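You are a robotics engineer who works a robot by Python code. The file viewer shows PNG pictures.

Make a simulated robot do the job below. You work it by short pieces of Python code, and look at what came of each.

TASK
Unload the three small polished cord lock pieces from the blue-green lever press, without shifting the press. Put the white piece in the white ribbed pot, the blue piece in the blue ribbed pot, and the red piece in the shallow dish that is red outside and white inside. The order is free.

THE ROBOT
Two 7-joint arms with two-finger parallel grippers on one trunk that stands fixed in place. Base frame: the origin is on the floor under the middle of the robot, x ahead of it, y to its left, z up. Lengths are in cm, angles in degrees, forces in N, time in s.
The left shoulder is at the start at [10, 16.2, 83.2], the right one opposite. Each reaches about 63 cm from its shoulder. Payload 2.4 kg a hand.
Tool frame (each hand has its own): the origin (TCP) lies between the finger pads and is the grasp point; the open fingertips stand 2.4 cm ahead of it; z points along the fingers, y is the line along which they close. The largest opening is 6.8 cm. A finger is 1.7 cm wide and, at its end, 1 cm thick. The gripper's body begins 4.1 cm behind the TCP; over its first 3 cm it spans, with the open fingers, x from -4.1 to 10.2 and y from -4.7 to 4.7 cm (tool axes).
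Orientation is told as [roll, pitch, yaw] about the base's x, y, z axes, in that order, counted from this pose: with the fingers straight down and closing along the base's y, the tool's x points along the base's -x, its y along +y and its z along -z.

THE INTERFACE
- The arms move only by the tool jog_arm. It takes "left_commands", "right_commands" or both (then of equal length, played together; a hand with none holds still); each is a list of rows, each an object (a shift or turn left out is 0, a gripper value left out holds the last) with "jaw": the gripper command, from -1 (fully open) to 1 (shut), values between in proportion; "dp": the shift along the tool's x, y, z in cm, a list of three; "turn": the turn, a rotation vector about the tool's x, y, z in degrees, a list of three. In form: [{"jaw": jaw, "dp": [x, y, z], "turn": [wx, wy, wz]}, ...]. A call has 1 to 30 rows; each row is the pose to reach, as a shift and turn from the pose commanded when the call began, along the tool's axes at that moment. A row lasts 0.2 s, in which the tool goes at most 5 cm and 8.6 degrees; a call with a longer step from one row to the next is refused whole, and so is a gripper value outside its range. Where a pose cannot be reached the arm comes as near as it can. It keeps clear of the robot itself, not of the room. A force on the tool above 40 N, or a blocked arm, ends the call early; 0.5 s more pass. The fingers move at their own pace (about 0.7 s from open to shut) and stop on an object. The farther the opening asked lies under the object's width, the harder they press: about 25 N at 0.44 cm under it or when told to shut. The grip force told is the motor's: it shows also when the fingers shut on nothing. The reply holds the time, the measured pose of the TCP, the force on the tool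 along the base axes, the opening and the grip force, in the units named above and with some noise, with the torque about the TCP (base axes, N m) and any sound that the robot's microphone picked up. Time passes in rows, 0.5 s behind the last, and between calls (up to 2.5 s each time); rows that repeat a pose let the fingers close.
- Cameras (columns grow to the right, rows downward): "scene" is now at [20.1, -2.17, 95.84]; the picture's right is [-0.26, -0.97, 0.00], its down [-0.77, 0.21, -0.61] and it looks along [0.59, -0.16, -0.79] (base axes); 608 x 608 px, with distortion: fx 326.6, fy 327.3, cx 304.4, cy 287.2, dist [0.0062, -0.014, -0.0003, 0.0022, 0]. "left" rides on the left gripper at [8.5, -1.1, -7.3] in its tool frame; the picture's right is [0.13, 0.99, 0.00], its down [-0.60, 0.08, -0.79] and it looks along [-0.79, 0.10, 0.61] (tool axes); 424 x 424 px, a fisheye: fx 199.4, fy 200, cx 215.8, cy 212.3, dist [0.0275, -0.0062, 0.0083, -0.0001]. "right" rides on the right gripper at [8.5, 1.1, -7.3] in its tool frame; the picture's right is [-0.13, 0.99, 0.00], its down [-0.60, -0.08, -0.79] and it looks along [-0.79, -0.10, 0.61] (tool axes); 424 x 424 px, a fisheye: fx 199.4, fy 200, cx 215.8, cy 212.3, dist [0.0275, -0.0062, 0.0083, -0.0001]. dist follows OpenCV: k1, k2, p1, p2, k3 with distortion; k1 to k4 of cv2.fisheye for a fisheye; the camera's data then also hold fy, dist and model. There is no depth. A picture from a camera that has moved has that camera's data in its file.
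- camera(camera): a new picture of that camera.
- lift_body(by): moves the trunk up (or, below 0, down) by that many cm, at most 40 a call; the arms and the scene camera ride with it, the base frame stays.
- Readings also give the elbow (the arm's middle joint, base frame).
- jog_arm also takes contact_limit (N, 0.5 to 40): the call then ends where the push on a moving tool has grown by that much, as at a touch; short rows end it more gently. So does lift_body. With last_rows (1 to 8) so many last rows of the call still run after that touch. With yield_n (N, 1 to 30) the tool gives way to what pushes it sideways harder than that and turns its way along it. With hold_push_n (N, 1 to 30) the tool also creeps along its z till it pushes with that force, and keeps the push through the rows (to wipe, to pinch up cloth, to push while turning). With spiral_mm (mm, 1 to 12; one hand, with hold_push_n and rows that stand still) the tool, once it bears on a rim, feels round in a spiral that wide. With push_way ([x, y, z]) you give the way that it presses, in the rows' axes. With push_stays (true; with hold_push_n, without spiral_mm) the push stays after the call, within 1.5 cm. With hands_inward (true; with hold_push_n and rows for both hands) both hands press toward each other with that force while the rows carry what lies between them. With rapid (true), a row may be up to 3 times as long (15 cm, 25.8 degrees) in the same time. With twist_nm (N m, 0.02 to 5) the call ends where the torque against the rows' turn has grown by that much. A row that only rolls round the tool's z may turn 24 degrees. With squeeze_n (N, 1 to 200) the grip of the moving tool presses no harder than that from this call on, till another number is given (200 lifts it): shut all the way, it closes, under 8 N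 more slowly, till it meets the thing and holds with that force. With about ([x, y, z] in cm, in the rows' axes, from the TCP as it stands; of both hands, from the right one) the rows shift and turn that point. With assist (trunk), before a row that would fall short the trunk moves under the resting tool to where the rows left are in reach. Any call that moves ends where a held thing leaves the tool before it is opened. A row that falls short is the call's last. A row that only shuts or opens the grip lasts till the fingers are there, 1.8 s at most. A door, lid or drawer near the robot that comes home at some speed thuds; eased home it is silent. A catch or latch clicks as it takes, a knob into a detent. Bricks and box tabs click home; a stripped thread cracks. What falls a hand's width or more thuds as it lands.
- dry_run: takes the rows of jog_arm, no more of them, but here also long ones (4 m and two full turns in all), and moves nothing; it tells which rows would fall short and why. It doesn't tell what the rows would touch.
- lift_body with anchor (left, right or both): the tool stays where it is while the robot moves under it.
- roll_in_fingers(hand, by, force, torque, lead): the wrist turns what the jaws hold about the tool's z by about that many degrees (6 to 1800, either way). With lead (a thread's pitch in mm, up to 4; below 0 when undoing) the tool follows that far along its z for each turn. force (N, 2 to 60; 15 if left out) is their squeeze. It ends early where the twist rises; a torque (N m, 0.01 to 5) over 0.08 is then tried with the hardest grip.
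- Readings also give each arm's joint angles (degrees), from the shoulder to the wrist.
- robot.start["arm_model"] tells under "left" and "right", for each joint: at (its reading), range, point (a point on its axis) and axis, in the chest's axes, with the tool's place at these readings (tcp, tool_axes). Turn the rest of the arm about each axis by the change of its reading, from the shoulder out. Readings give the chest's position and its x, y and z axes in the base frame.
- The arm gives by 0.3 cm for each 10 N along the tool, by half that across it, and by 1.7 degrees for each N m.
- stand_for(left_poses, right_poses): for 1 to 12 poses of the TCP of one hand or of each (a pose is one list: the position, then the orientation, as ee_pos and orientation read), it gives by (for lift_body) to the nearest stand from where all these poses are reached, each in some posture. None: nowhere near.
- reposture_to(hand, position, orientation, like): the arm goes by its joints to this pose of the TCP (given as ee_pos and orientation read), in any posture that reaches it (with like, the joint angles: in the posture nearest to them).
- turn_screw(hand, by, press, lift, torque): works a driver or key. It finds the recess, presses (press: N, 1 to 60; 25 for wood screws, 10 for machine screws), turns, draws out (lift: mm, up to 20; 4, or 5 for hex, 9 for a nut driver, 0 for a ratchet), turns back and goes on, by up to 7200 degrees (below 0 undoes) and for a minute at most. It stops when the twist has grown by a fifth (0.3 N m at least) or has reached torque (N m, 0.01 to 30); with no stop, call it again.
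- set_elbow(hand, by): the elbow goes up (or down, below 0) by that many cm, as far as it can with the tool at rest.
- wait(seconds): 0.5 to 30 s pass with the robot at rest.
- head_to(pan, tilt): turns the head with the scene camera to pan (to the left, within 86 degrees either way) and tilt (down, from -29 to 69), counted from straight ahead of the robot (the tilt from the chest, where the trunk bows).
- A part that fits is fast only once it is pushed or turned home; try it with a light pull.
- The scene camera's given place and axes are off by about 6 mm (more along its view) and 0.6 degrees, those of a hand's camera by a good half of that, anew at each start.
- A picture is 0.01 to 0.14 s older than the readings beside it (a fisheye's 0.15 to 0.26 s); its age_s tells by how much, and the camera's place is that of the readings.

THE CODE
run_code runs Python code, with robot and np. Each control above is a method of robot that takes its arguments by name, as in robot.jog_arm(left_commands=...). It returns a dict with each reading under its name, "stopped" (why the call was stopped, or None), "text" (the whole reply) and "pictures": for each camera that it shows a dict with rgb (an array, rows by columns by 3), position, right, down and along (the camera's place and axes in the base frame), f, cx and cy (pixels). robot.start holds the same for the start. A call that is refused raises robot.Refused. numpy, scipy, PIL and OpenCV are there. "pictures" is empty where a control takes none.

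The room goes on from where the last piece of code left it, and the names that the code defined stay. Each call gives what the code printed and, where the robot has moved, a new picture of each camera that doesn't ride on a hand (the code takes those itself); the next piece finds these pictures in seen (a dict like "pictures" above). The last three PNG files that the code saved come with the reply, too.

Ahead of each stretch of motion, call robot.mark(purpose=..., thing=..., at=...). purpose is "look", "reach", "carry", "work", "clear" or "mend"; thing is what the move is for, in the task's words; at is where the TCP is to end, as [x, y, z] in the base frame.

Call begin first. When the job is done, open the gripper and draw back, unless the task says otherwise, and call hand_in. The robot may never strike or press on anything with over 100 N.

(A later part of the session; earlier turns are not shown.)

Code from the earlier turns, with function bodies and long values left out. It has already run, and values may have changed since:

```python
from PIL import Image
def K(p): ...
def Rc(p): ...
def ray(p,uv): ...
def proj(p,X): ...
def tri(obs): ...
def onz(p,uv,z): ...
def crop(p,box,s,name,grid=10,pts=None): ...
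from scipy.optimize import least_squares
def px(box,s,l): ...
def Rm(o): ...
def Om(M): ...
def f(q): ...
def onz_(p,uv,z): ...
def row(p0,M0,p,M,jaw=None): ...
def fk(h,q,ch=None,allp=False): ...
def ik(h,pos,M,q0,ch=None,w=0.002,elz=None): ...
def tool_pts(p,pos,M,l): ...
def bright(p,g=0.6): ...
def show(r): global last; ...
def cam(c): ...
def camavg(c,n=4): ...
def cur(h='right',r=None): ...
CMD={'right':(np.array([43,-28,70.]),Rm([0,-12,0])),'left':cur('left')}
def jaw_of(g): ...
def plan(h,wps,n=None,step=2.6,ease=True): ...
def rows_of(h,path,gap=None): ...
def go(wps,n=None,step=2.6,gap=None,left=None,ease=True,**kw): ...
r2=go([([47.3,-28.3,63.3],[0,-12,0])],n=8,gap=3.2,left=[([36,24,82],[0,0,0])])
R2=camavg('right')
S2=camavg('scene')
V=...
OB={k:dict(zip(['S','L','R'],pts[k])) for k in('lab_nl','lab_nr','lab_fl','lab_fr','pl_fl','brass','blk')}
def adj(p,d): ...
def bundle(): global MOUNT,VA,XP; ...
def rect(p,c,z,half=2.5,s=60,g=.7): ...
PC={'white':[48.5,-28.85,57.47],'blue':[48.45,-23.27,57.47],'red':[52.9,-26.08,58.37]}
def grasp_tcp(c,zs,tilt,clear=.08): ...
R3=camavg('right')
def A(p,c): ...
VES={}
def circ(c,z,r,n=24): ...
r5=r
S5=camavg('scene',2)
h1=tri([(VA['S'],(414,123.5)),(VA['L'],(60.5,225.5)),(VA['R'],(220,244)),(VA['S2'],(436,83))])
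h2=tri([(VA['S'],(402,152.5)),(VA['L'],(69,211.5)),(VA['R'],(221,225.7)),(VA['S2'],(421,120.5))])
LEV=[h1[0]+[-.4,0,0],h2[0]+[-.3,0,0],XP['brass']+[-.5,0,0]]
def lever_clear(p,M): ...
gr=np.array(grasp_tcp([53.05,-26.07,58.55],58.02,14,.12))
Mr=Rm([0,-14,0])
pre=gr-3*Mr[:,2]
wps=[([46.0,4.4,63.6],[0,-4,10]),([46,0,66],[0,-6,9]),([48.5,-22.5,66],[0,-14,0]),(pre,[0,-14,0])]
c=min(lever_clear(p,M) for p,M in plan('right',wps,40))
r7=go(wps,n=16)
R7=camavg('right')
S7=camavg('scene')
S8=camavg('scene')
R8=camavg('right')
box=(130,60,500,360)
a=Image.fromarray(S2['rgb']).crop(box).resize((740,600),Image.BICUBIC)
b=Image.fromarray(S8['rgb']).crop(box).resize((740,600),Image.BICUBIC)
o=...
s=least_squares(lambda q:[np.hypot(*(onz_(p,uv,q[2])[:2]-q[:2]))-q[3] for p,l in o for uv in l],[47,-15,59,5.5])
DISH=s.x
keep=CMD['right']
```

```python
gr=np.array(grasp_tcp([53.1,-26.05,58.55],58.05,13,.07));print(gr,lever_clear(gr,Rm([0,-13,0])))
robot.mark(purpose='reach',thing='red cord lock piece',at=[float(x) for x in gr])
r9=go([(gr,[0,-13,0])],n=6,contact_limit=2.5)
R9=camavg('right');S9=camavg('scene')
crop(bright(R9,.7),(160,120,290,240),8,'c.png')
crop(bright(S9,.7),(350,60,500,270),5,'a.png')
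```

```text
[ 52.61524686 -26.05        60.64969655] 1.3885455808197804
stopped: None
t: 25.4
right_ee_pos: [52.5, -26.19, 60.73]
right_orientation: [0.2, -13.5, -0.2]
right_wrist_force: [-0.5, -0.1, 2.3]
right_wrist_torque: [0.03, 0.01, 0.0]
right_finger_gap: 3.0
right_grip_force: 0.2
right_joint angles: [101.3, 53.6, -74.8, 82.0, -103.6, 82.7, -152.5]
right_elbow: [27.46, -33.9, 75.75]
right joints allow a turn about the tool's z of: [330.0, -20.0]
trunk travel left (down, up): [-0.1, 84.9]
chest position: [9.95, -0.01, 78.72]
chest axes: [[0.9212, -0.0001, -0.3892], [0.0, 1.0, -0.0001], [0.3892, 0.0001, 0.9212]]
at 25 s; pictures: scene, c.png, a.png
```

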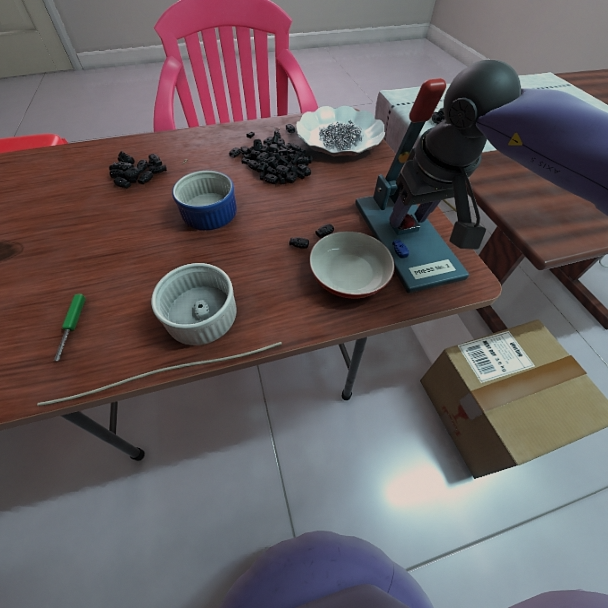

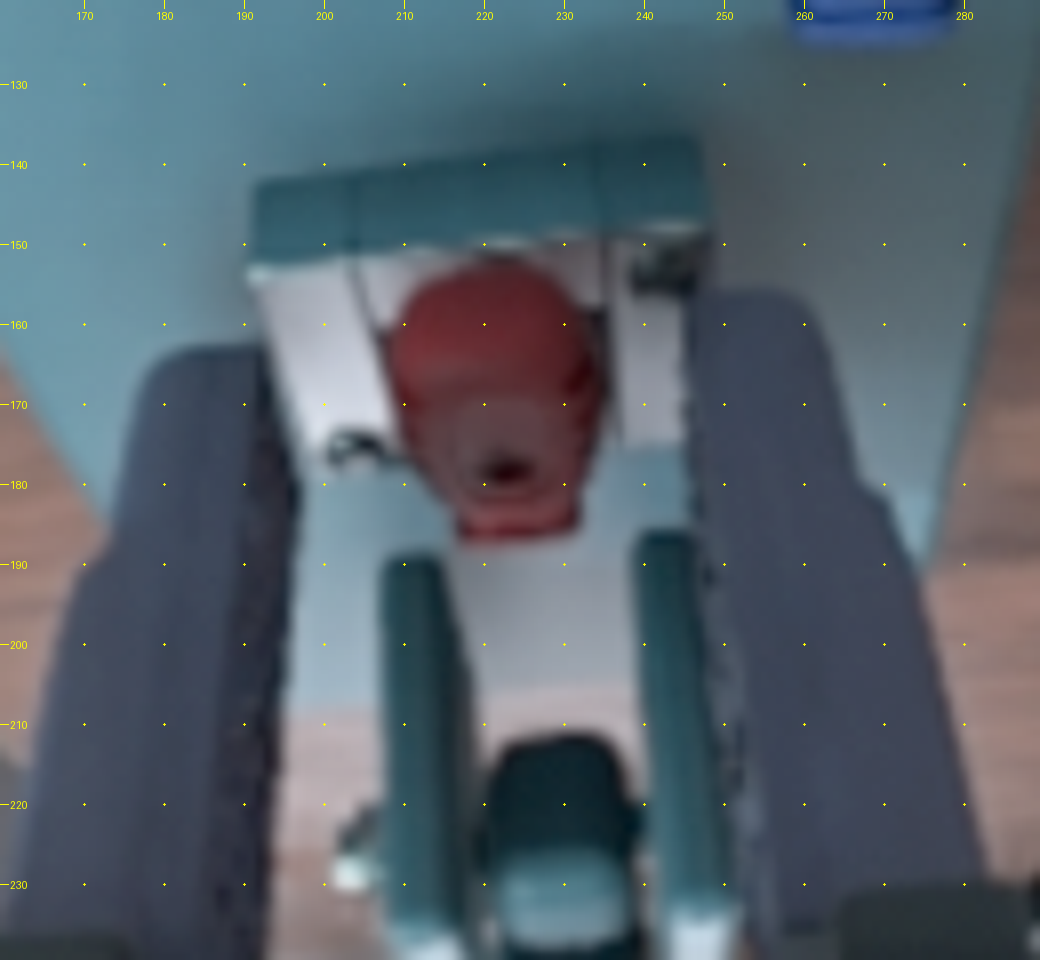

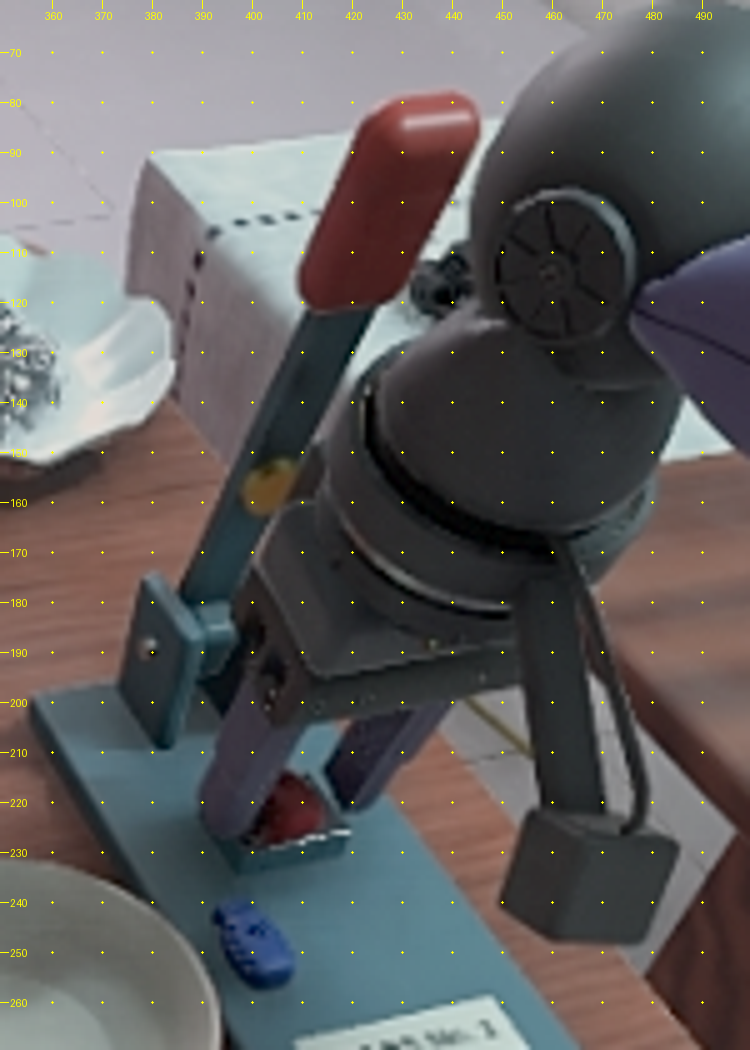

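```python
p,M=CMD['right']
r=go([(p+[0,.05,.13],Om(M))],n=6,gap=0,squeeze_n=9)
R10=camavg('right',2)
crop(bright(R10,.7),(160,120,290,240),8,'c.png')
```

```text
stopped: None
t: 27.9
right_ee_pos: [52.51, -26.2, 60.74]
right_orientation: [0.3, -13.1, -0.1]
right_wrist_force: [0.5, -0.4, -0.3]
right_wrist_torque: [0.01, 0.0, -0.03]
right_finger_gap: 1.62
right_grip_force: 7.0
right_joint angles: [101.4, 53.4, -74.7, 81.7, -103.4, 83.0, -152.7]
right_elbow: [27.26, -34.23, 75.66]
right joints allow a turn about the tool's z of: [330.0, -20.0]
trunk travel left (down, up): [-0.1, 84.9]
chest position: [9.97, -0.02, 78.71]
chest axes: [[0.921, 0.0, -0.3895], [0.0, 1.0, 0.0], [0.3895, 0.0, 0.921]]
at 28 s; pictures: scene, c.png
```

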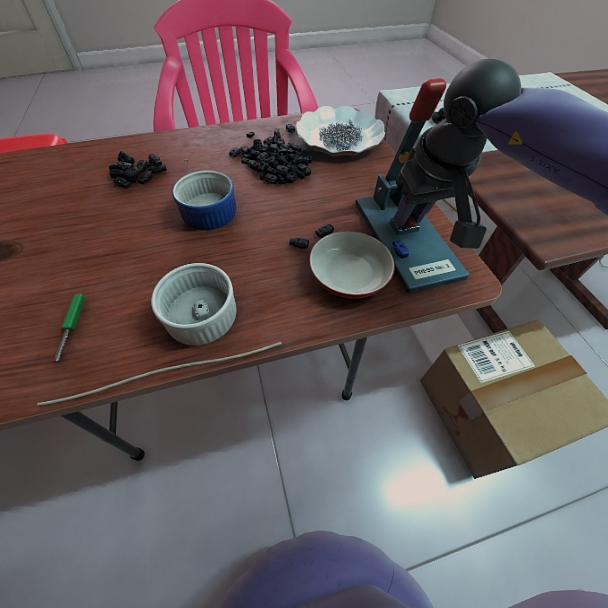

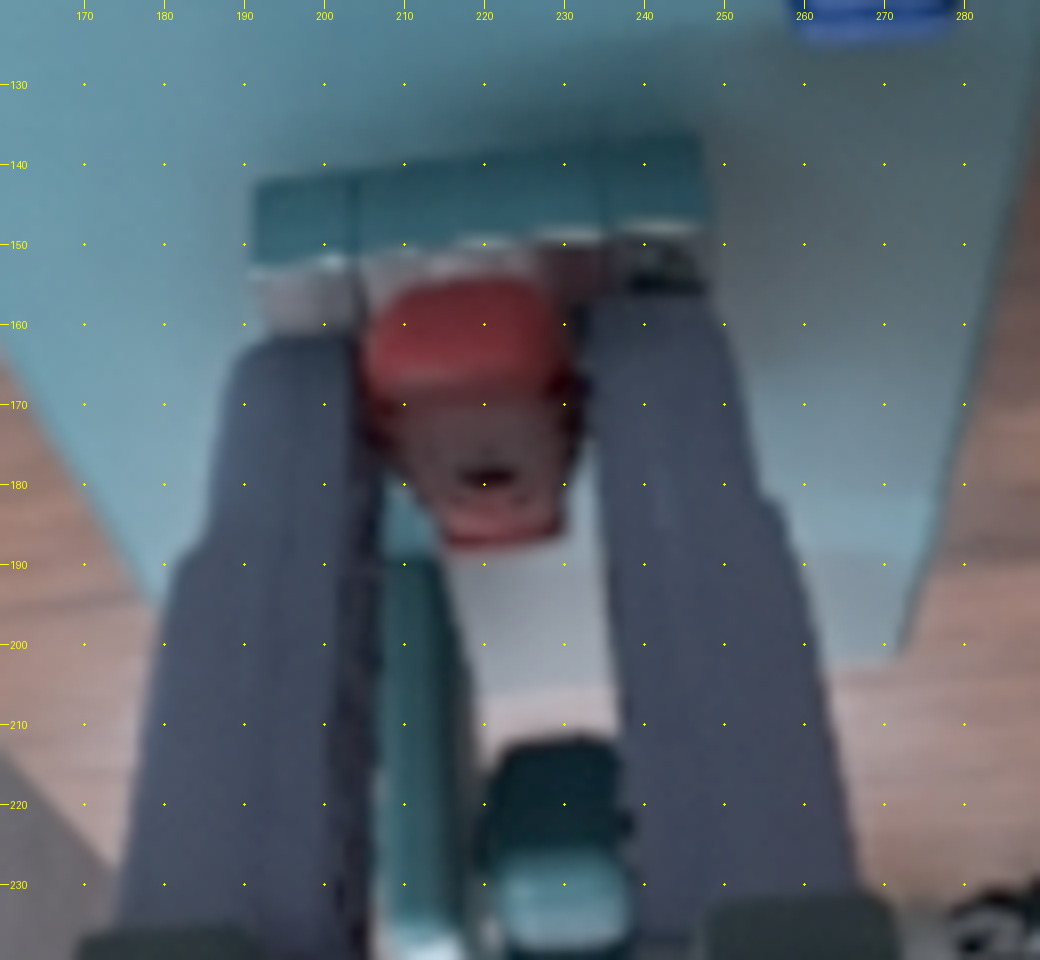

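```python
robot.mark(purpose='carry',thing='red cord lock piece to the red and white dish',at=[46.8,-15.4,59.2])
p,M=CMD['right']
wps=[(p+[-.3,0,1.8],[0,-13,0]),([50.6,-24.3,64.3],[0,-13,0]),([47.5,-17.3,64.3],[0,-13,0]),([46.8,-15.4,62.3],[0,-13,0])]
print(min(lever_clear(a,b) for a,b in plan('right',wps,40)))
r=go(wps,n=11)
R11=camavg('right',2)
X=np.vstack([circ(DISH,DISH[2],DISH[3]),circ(DISH,56.5,3)])
crop(bright(R11,.8),(120,60,320,240),5,'c.png',20,proj(A(R11,'right'),X))
```

```text
1.2237966550843549
stopped: None
t: 31.0
right_ee_pos: [46.66, -15.51, 62.25]
right_orientation: [0.3, -13.1, -0.1]
right_wrist_force: [0.1, -0.6, -0.6]
right_wrist_torque: [0.0, 0.0, -0.02]
right_finger_gap: 1.62
right_grip_force: 7.7
right_joint angles: [103.8, 49.8, -76.8, 109.0, -104.7, 90.4, -122.4]
right_elbow: [28.59, -32.89, 75.93]
right joints allow a turn about the tool's z of: [300.0, -50.0]
trunk travel left (down, up): [-0.1, 84.9]
chest position: [10.07, 0.11, 78.68]
chest axes: [[0.9207, -0.0002, -0.3903], [0.0, 1.0, -0.0004], [0.3903, 0.0004, 0.9207]]
at 31 s; pictures: scene, c.png
```

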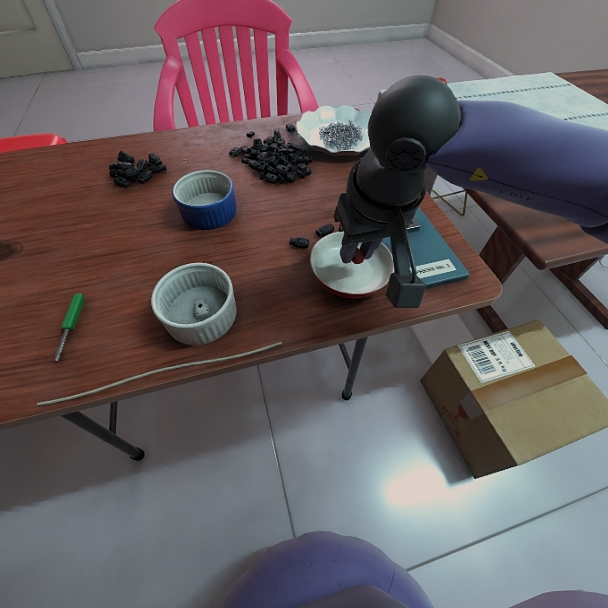

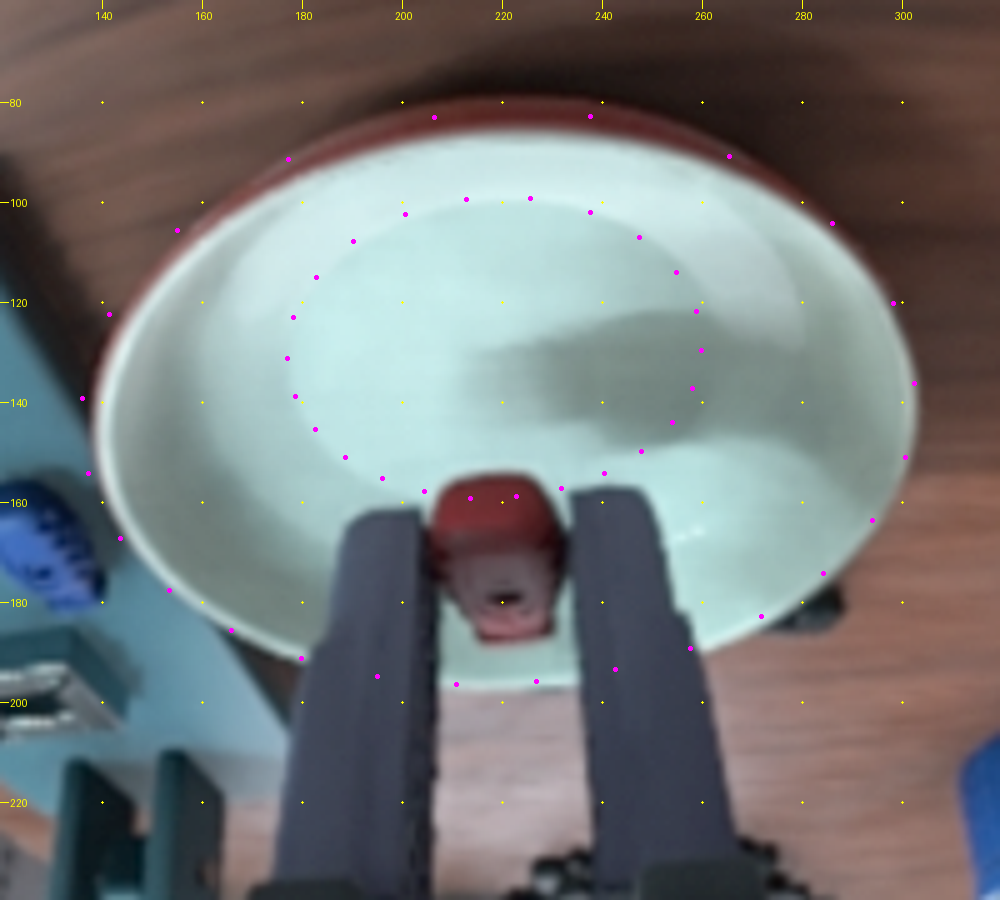

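```python
r=go([([46.8,-15.4,59.4],[0,-13,0])],n=5,contact_limit=2.5)
assert r['right_ee_pos'][2]<60.1
robot.mark(purpose='clear',thing='red cord lock piece',at=[46.4,-15.4,62.6])
p,M=CMD['right']
r=go([(p,Om(M))],n=1,gap=3.0)
R12=camavg('right',2)
crop(bright(R12,.8),(120,80,320,260),5,'c.png',20,proj(A(R12,'right'),X))
```

```text
stopped: None
t: 32.6
right_ee_pos: [46.72, -15.46, 59.4]
right_orientation: [0.3, -13.1, -0.2]
right_wrist_force: [0.6, -0.1, -0.1]
right_wrist_torque: [0.0, -0.01, -0.02]
right_finger_gap: 1.62
right_grip_force: 7.4
right_joint angles: [99.9, 49.9, -78.7, 108.6, -108.6, 86.4, -122.2]
right_elbow: [28.62, -32.82, 74.7]
right joints allow a turn about the tool's z of: [300.0, -50.0]
trunk travel left (down, up): [-0.1, 84.9]
chest position: [10.07, 0.11, 78.68]
chest axes: [[0.9207, -0.0002, -0.3903], [0.0, 1.0, -0.0004], [0.3903, 0.0004, 0.9207]]
stopped: None
t: 33.5
right_ee_pos: [46.77, -15.46, 59.42]
right_orientation: [0.3, -13.1, -0.1]
right_wrist_force: [0.4, -0.9, 0.3]
right_mean force: [-0.16, 0.21, 0.07]
right_wrist_torque: [0.01, -0.01, -0.02]
right_finger_gap: 2.99
right_grip_force: 0.1
right_joint angles: [99.9, 49.8, -78.7, 108.4, -108.5, 86.5, -122.3]
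right_elbow: [28.06, -32.94, 74.58]
right joints allow a turn about the tool's z of: [300.0, -50.0]
trunk travel left (down, up): [-0.1, 84.9]
chest position: [10.07, 0.11, 78.68]
chest axes: [[0.9207, -0.0002, -0.3903], [0.0, 1.0, -0.0004], [0.3903, 0.0004, 0.9207]]
at 33 s; pictures: scene, c.png
```

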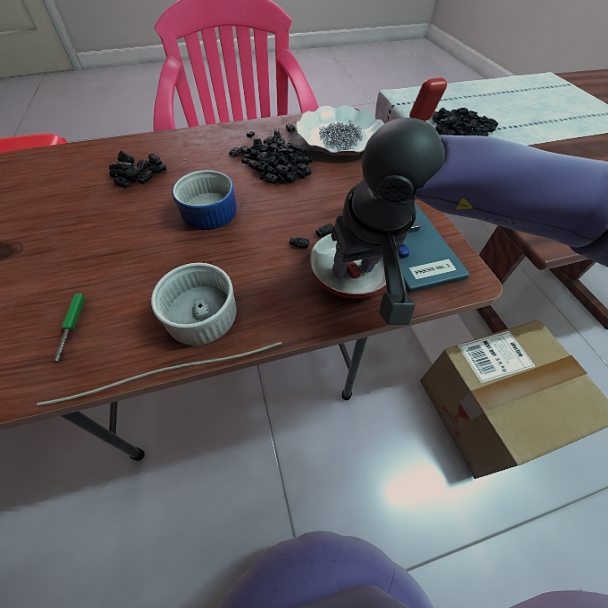

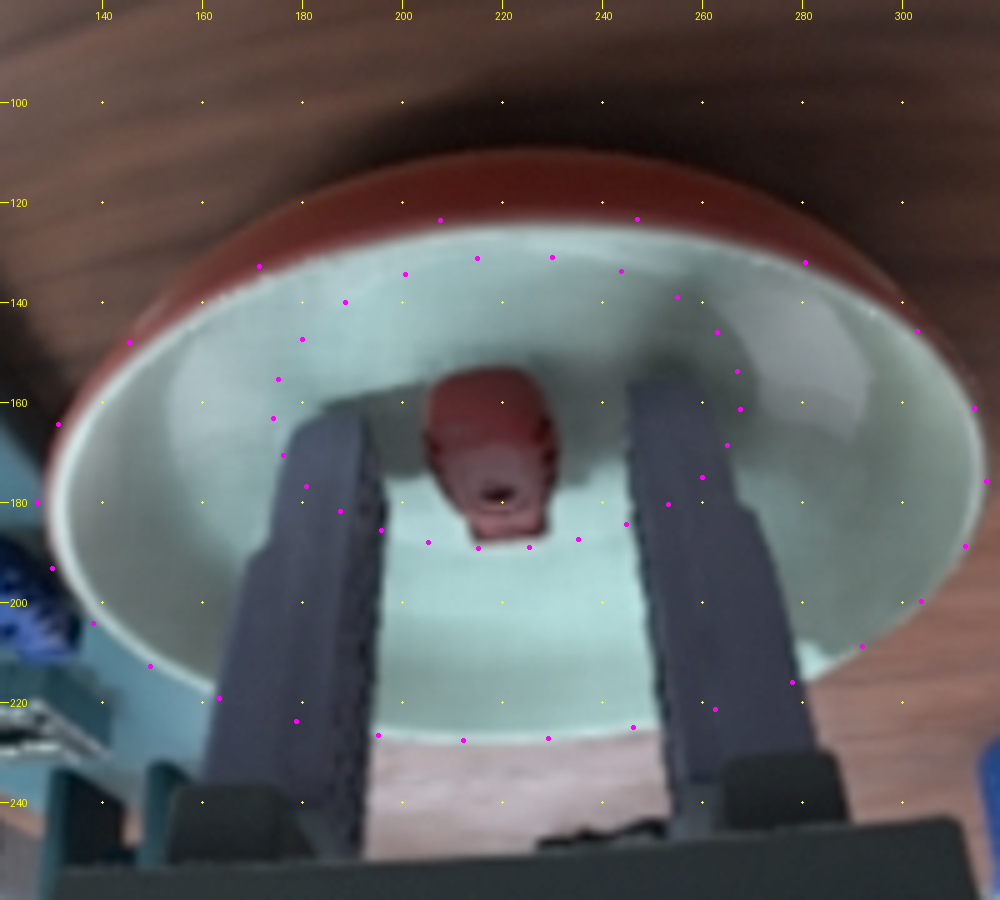

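```python
gb=np.array(grasp_tcp([48.65,-23.33,57.65],57.15,11,.1));print(gb)
robot.mark(purpose='reach',thing='blue cord lock piece',at=[float(x) for x in gb])
wps=[([46.6,-15.5,62.0],[0,-13,0]),([47.2,-19.5,63.3],[0,-12,0]),(gb+[-.2,0,2.5],[0,-11,0])]
r13=go(wps,n=8,gap=lambda i,n:3.0 if i<2 else 2.25)
R13=camavg('right');S13=camavg('scene')
a=A(R13,'right');p,M=cur()
crop(bright(R13,.8),(160,90,310,240),6,'c.png',10,proj(a,circ(DISH,DISH[2],DISH[3],72)))
Image.fromarray(np.hstack([rect(a,[48.5,-22.5],z,s=100) for z in (57.45,58.75)])).save('b.png')
def on_tool_x(a,uv,x=.85):
    o,d=ray(a,uv);o=M.T@(o-p);d=M.T@d;return (o+d*(x-o[0])/d[0]).round(2)
p,M=cur('right',r2)
for uv in((246.3,156.3),(263,160),(268.7,179),(272,182),(285,229),(258,235)): print(uv,on_tool_x(VA['R2'],uv))
p,M=cur()
```

```text
[ 48.23828445 -23.33        59.76809289]
stopped: None
t: 35.6
right_ee_pos: [47.97, -23.61, 62.34]
right_orientation: [0.0, -11.1, -0.4]
right_wrist_force: [-0.5, -0.1, 0.7]
right_wrist_torque: [0.02, -0.03, -0.03]
right_finger_gap: 2.41
right_grip_force: 0.0
right_joint angles: [102.6, 59.3, -74.6, 99.6, -101.2, 88.6, -140.7]
right_elbow: [25.46, -35.75, 76.39]
right joints allow a turn about the tool's z of: [320.0, -30.0]
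trunk travel left (down, up): [-0.1, 84.9]
chest position: [10.07, 0.08, 78.68]
chest axes: [[0.9207, 0.0, -0.3902], [0.0, 1.0, 0.0], [0.3902, 0.0, 0.9207]]
(246.3, 156.3) [0.85 1.67 2.45]
(263, 160) [0.85 2.58 2.  ]
(268.7, 179) [0.85 2.63 0.42]
(272, 182) [0.85 2.76 0.18]
(285, 229) [ 0.85  2.85 -2.63]
(258, 235) [ 0.85  1.66 -2.81]
at 36 s; pictures: scene, c.png, b.png
```

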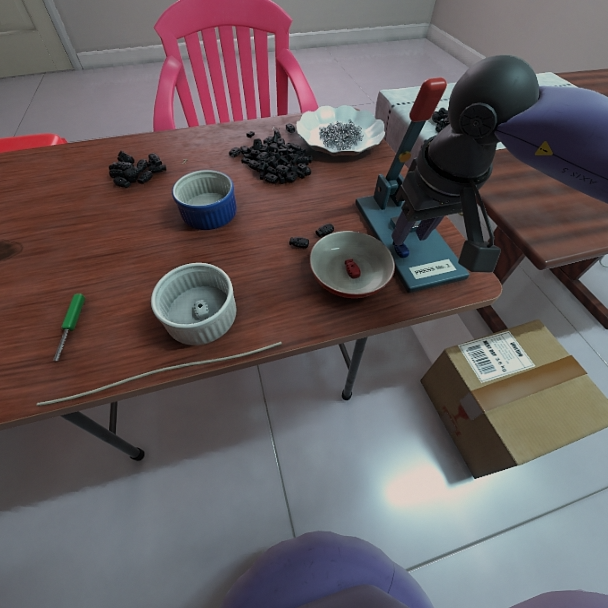

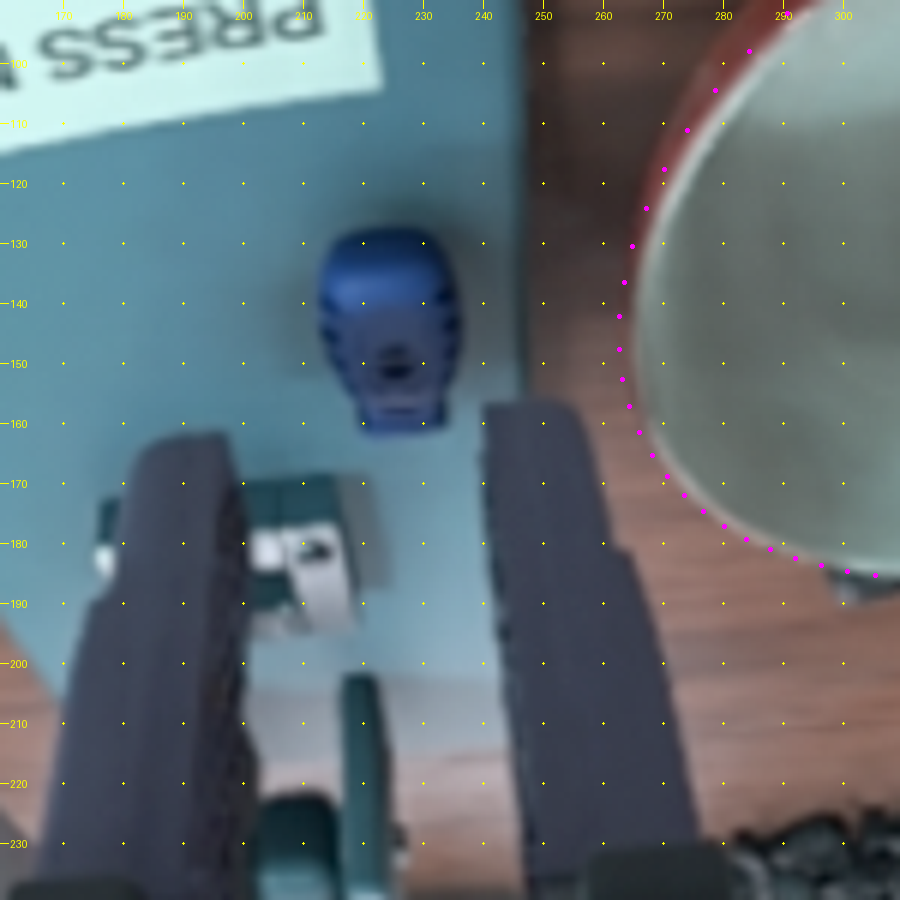

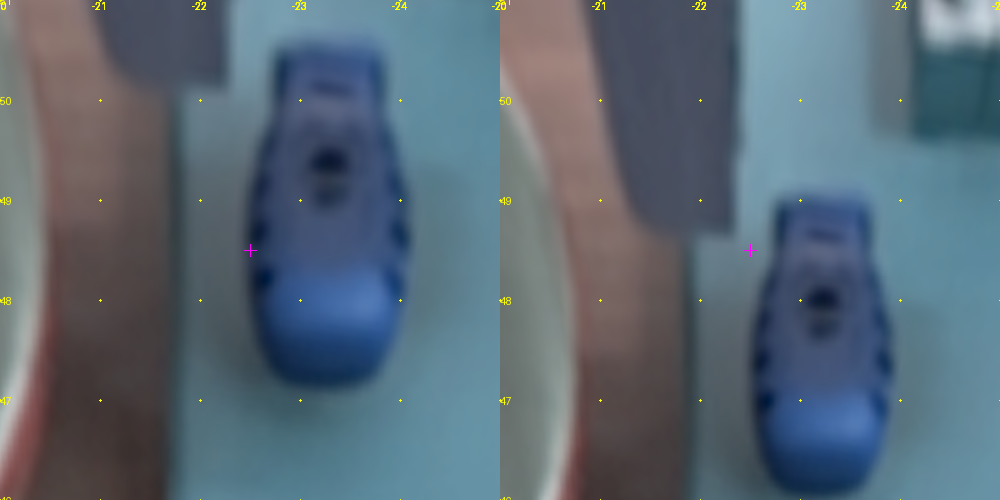

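```python
p,M=cur();print(R13['position']-M@[8.5,1.1,-7.3], R2['position']-cur('right',r2)[1]@[8.5,1.1,-7.3],cur('right',r2)[0])
g2=gb+[0.02,.2,0]
r14=go([(g2+[-.1,0,1.5],[0,-11,0]),(g2,[0,-11,0])],n=6,contact_limit=2.5)
R14=camavg('right')
crop(bright(R14,.7),(170,120,300,240),8,'c.png')
```

```text
[ 48.0684811  -23.51801534  62.20300027] [ 47.35898837 -28.06882787  63.30305958] [ 47.23 -28.28  63.36]
stopped: None
t: 37.2
right_ee_pos: [48.22, -23.29, 59.87]
right_orientation: [0.0, -11.1, -0.4]
right_wrist_force: [0.1, 0.1, 0.5]
right_wrist_torque: [-0.02, 0.02, -0.03]
right_finger_gap: 2.41
right_grip_force: 0.1
right_joint angles: [99.4, 58.5, -75.9, 99.1, -103.7, 84.8, -140.1]
right_elbow: [25.58, -35.09, 75.22]
right joints allow a turn about the tool's z of: [320.0, -30.0]
trunk travel left (down, up): [-0.1, 84.9]
chest position: [10.07, 0.08, 78.68]
chest axes: [[0.9207, 0.0, -0.3903], [0.0, 1.0, 0.0], [0.3903, 0.0, 0.9207]]
at 37 s; pictures: scene, c.png
```

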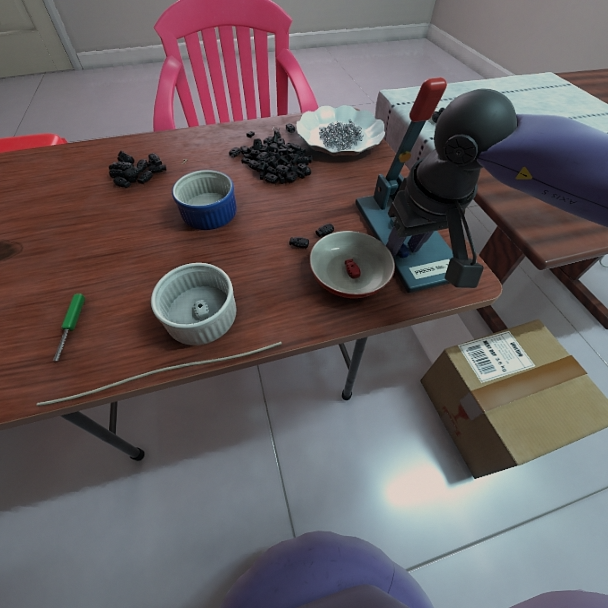

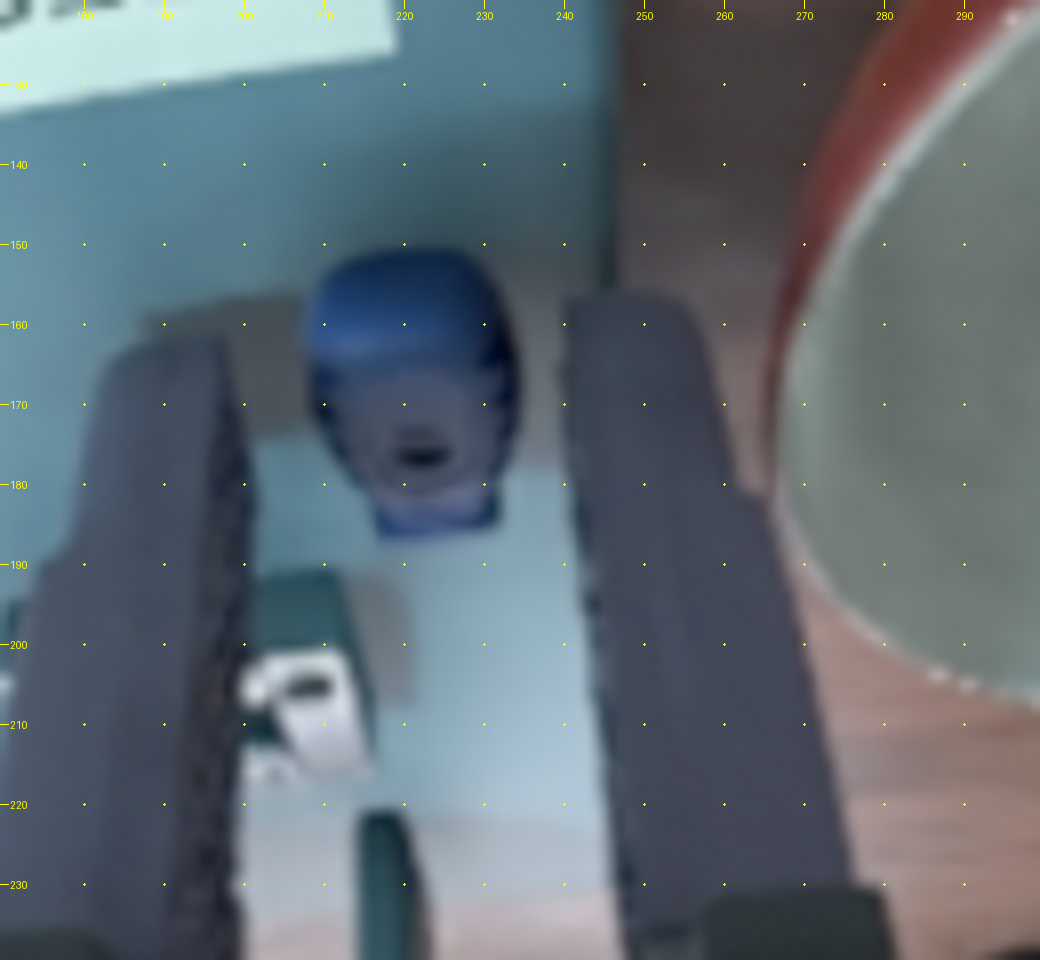

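```python
p,M=CMD['right']
r=go([(p+[0,.03,-.04],Om(M))],n=5,gap=0,squeeze_n=9)
R15=camavg('right',2);S15=camavg('scene')
crop(bright(R15,.7),(170,120,300,240),8,'c.png')
crop(bright(S15,.8),(160,155,250,240),10,'a.png')
# camera box corners in the tool frame
def to_tool(a,pose):
    p,M=pose;q=dict(a);q['position']=M.T@(a['position']-p)
    for k in('right','down','along'): q[k]=M.T@a[k]
    return q
t2,t7,t9=to_tool(VA['S2'],cur('right',r2)),to_tool(A(S7,'scene'),cur('right',r7)),to_tool(A(S9,'scene'),cur('right',r9))
t5=to_tool(A(S5,'scene'),cur('right',r5))
for uv in px((370,60),4,[(557,762),(615,805),(598,680),(660,718)]):
    o,d=ray(t2,uv);print([(o+d*(y-o[1])/d[1]).round(1) for y in(2.3,2.6)])
for tilt,zp,dx in((38,58.1,.2),(38,58.1,.5),(40,58,.6)):
    Mb=Rm([0,-tilt,18]);u=np.array([np.cos(np.radians(18)),np.sin(np.radians(18)),0])
    tb=np.array([65.3,1.5,zp])+dx*u-2.1*Mb[:,2]
    p,M=CMD['right']
    wb=[(p+[-.3,0,3.2],[0,-11,0]),([48.5,-19,65.5],[0,-14,2]),([52,-10,66],[0,-26,10]),(tb-3.3*u+[0,0,5.3],[0,-tilt,18]),(tb-.6*u+[0,0,3.8],[0,-tilt,18]),(tb,[0,-tilt,18])]
    pa=plan('right',wb,24)
    sh=fk('right',last['right_joint angles'],allp=True)[2][1]
    print(tilt,tb.round(2),max(np.linalg.norm(a-16.6*b[:,2]-sh) for a,b in pa).round(2),min(lever_clear(a,b) for a,b in pa).round(1),robot.dry_run(right_commands=rows_of('right',pa))['text'])
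```

```text
stopped: None
t: 39.0
right_ee_pos: [48.22, -23.26, 59.89]
right_orientation: [-0.1, -11.1, -0.3]
right_wrist_force: [0.1, -0.4, 2.7]
right_wrist_torque: [-0.02, 0.01, -0.03]
right_finger_gap: 1.61
right_grip_force: 7.6
right_joint angles: [99.4, 58.3, -75.9, 98.8, -103.7, 85.1, -140.2]
right_elbow: [25.66, -35.16, 75.59]
right joints allow a turn about the tool's z of: [320.0, -30.0]
trunk travel left (down, up): [-0.1, 84.9]
chest position: [10.05, 0.09, 78.69]
chest axes: [[0.9208, -0.0001, -0.3899], [0.0, 1.0, -0.0001], [0.3899, 0.0001, 0.9208]]
[array([ 8.8,  2.3, -6.8]), array([ 9. ,  2.6, -7.1])]
[array([10.5,  2.3, -7.5]), array([10.6,  2.6, -7.8])]
[array([ 8. ,  2.3, -8.9]), array([ 8.2,  2.6, -9.2])]
[array([ 9.6,  2.3, -9.6]), array([ 9.7,  2.6, -9.9])]
38 [64.26  1.16 59.75] 45.93 4.4 every row is in reach
38 [64.55  1.25 59.75] 46.23 4.4 every row is in reach
40 [64.59  1.27 59.61] 45.88 4.4 every row is in reach
at 39 s; pictures: scene, c.png, a.png
```

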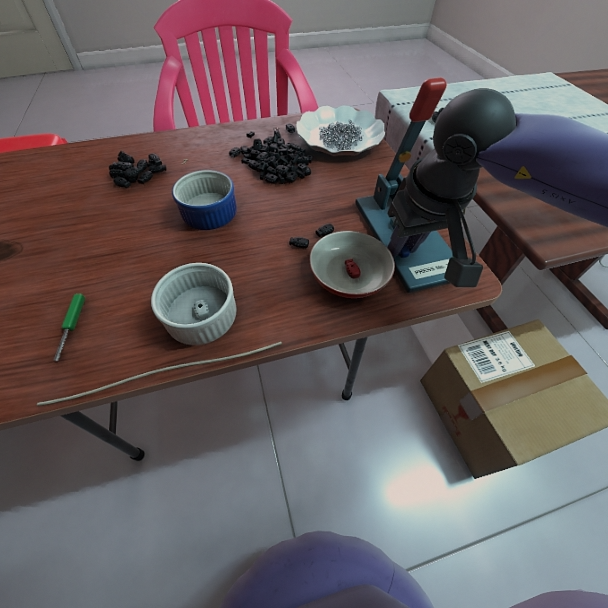

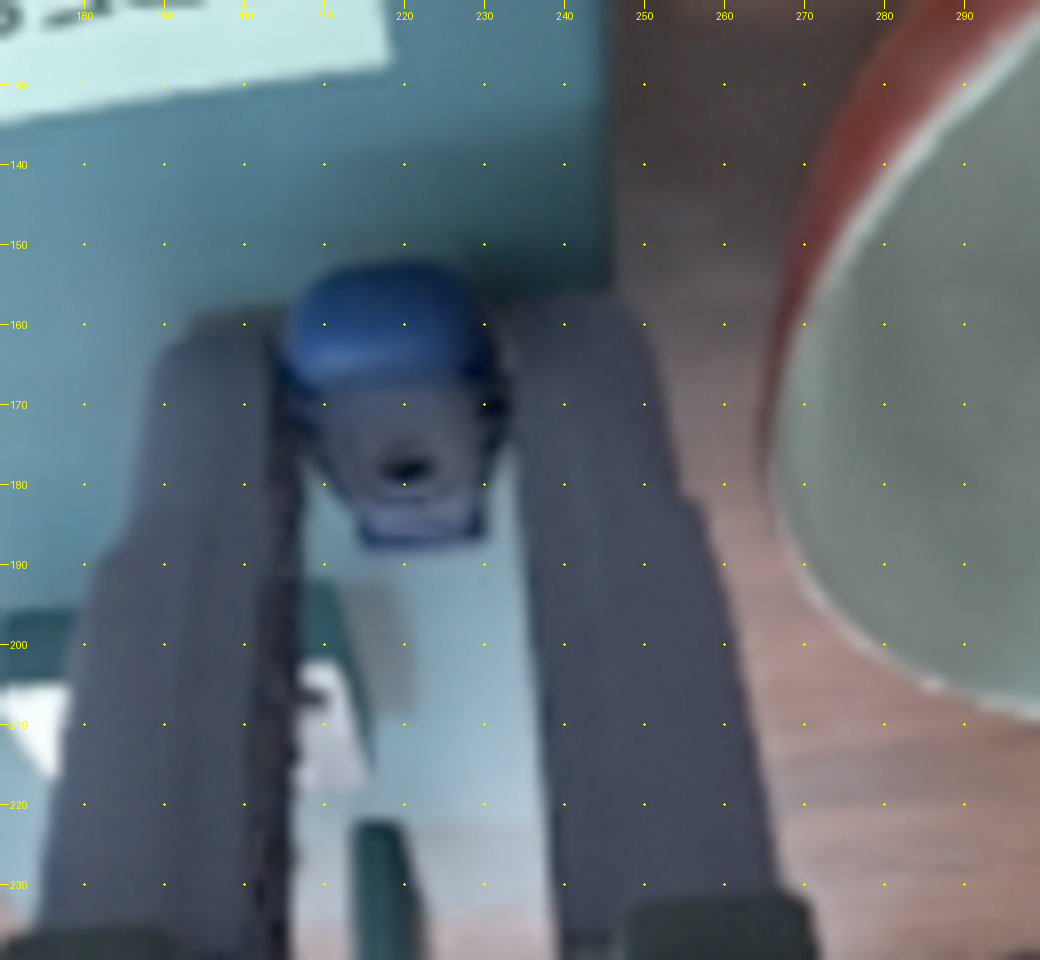

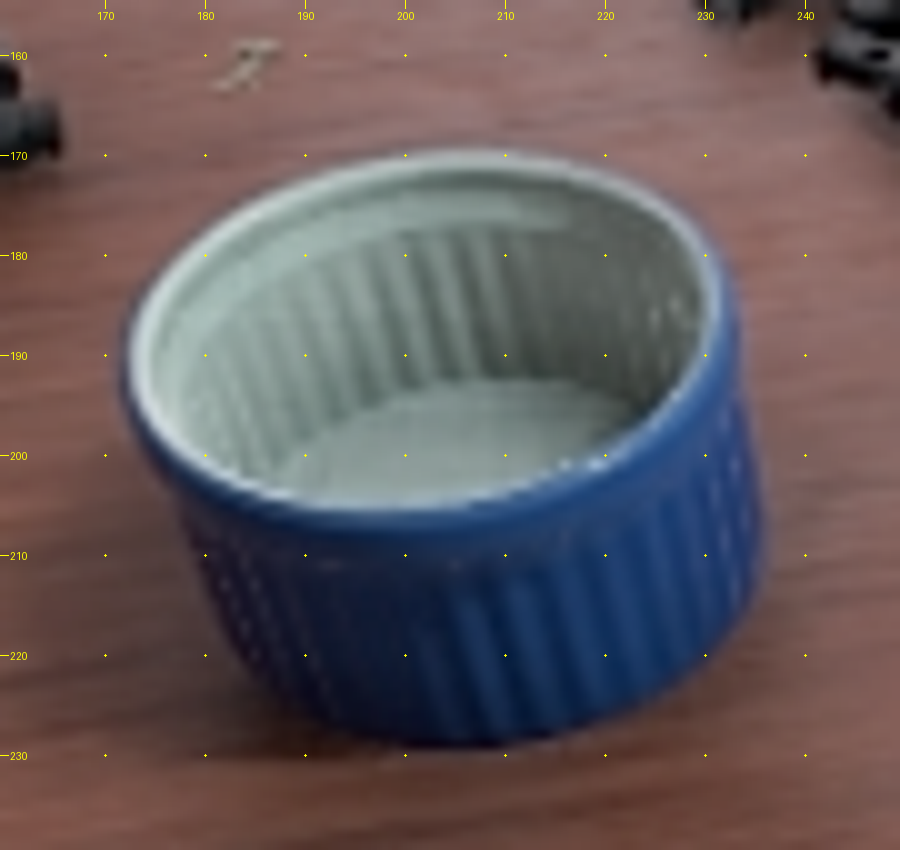

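```python
tilt=42;Mb=Rm([0,-tilt,18]);tb=np.array([65.3,1.5,57.9])+.7*u-2.1*Mb[:,2]
robot.mark(purpose='carry',thing='blue cord lock piece to the blue ribbed pot',at=[float(x) for x in tb])
p,M=CMD['right']
wb=[(p+[-.2,0,3.2],[0,-11,0]),([48.6,-19.5,65.7],[0,-14,2]),([53,-9.5,66.3],[0,-27,10]),(tb-4*u+[0,0,5.8],[0,-tilt+2,17]),(tb-1.0*u+[0,0,4.3],[0,-tilt,18])]
r16=go(wb,n=18)
R16=camavg('right');S16=camavg('scene');L16=camavg('left')
X=np.vstack([circ([65.3,1.5],60.55,4.1),circ([65.3,1.5],56.0,4.3)])
crop(bright(R16,.8),(120,70,320,240),5,'c.png',10,proj(A(R16,'right'),X))
crop(bright(L16,.8),(50,110,170,260),6,'b.png',20)
```

```text
stopped: None
t: 43.0
right_ee_pos: [63.78, 0.94, 64.02]
right_orientation: [0.0, -42.2, 18.0]
right_wrist_force: [0.0, 0.4, 0.0]
right_wrist_torque: [0.02, 0.0, 0.0]
right_finger_gap: 1.61
right_grip_force: 7.4
right_joint angles: [105.6, 7.0, -78.9, 53.5, -123.6, 56.8, -146.7]
right_elbow: [35.41, -16.56, 75.99]
right joints allow a turn about the tool's z of: [340.0, -30.0]
trunk travel left (down, up): [-0.1, 84.9]
chest position: [10.01, 0.19, 78.72]
chest axes: [[0.9206, -0.0006, -0.3905], [0.0, 1.0, -0.0016], [0.3905, 0.0015, 0.9206]]
at 43 s; pictures: scene, c.png, b.png
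```

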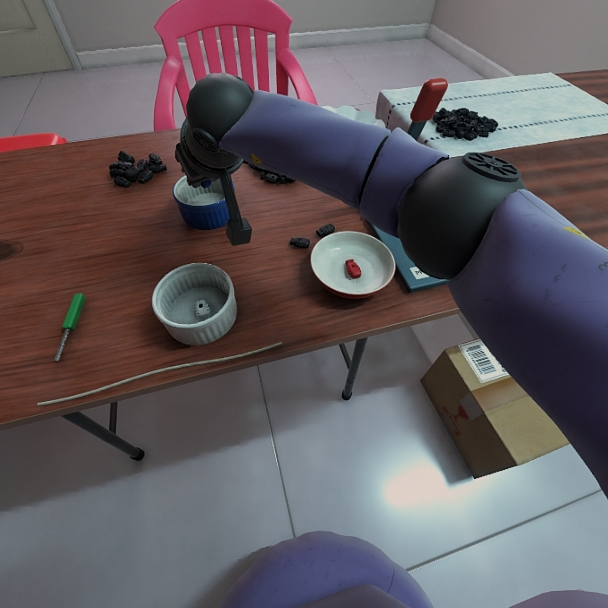

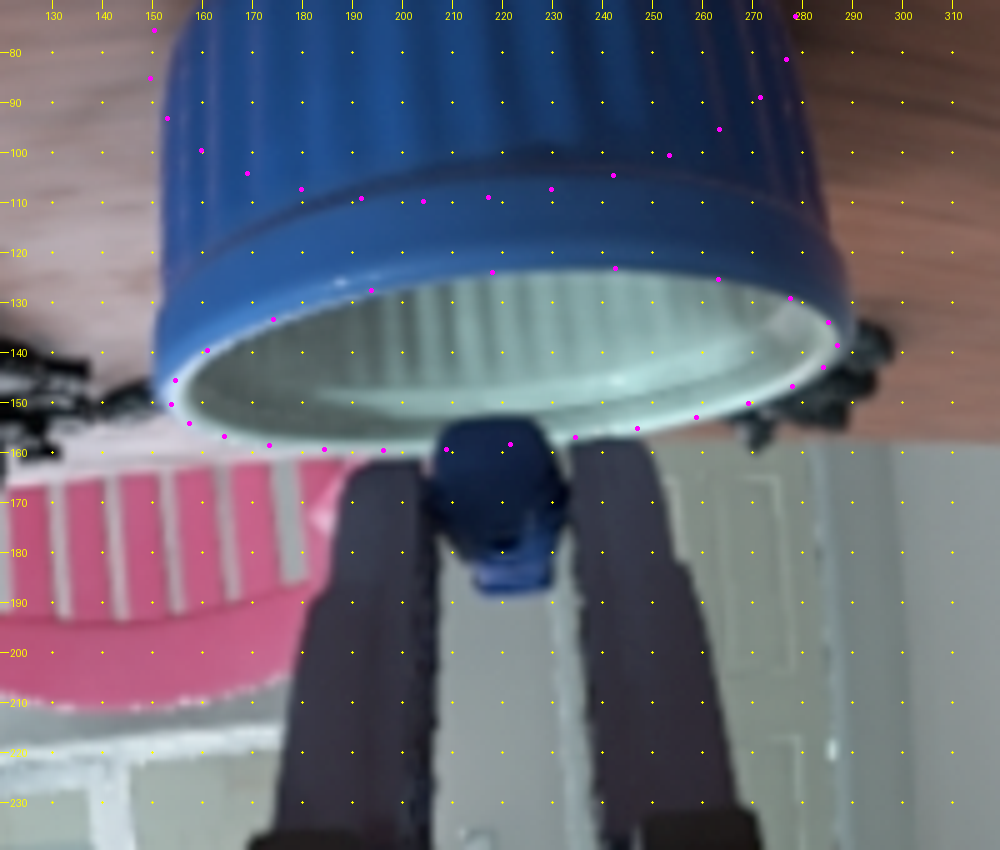

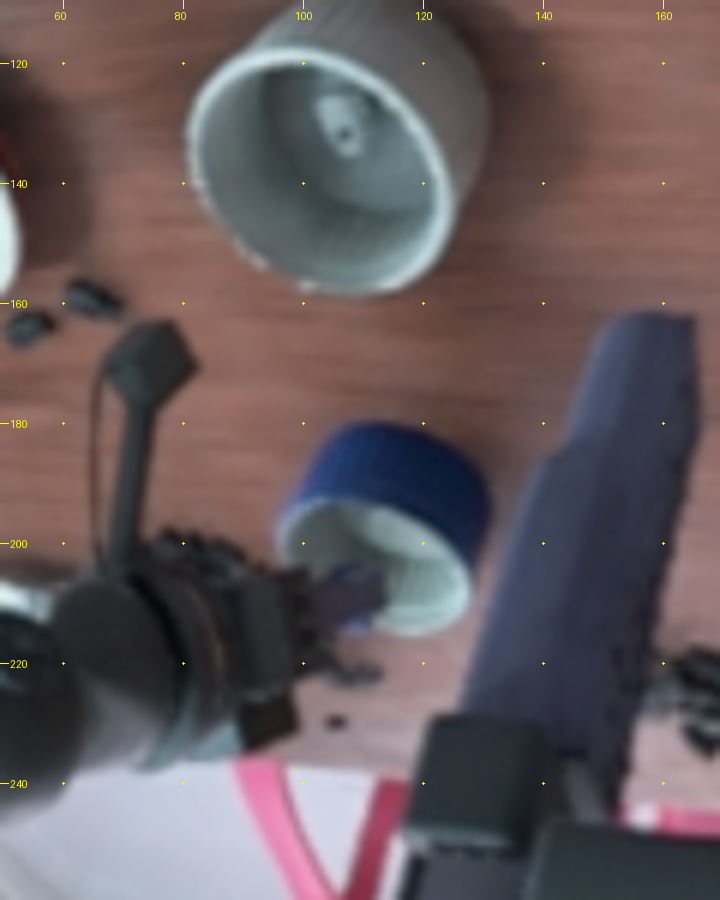

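```python
tb=np.array([65.3,1.5,58.15])+.9*u-2.1*Mb[:,2];print(tb,np.linalg.norm(tb-16.6*Mb[:,2]-sh))
r17=go([(tb-.25*u+[0,0,2],[0,-tilt,18]),(tb,[0,-tilt,18])],n=7,contact_limit=2.5)
R17=camavg('right',2);L17=camavg('left')
crop(bright(R17,.8),(110,110,330,290),4,'c.png',10,proj(A(R17,'right'),X))
crop(bright(L17,.8),(60,140,160,250),8,'b.png',20)
```

```text
[64.81955072  1.34389256 59.71060413] 45.727700161631894
stopped: None
t: 45.7
right_ee_pos: [64.86, 1.13, 59.85]
right_orientation: [0.0, -42.2, 17.8]
right_wrist_force: [-0.5, 0.4, -0.1]
right_wrist_torque: [0.0, 0.01, 0.01]
right_finger_gap: 1.61
right_grip_force: 7.9
right_joint angles: [101.6, 1.9, -80.0, 42.0, -123.6, 49.3, -151.1]
right_elbow: [35.05, -14.67, 73.98]
right joints allow a turn about the tool's z of: [340.0, -20.0]
trunk travel left (down, up): [-0.1, 84.9]
chest position: [10.01, 0.18, 78.72]
chest axes: [[0.9206, -0.0006, -0.3905], [0.0, 1.0, -0.0016], [0.3905, 0.0014, 0.9206]]
at 46 s; pictures: scene, c.png, b.png
```

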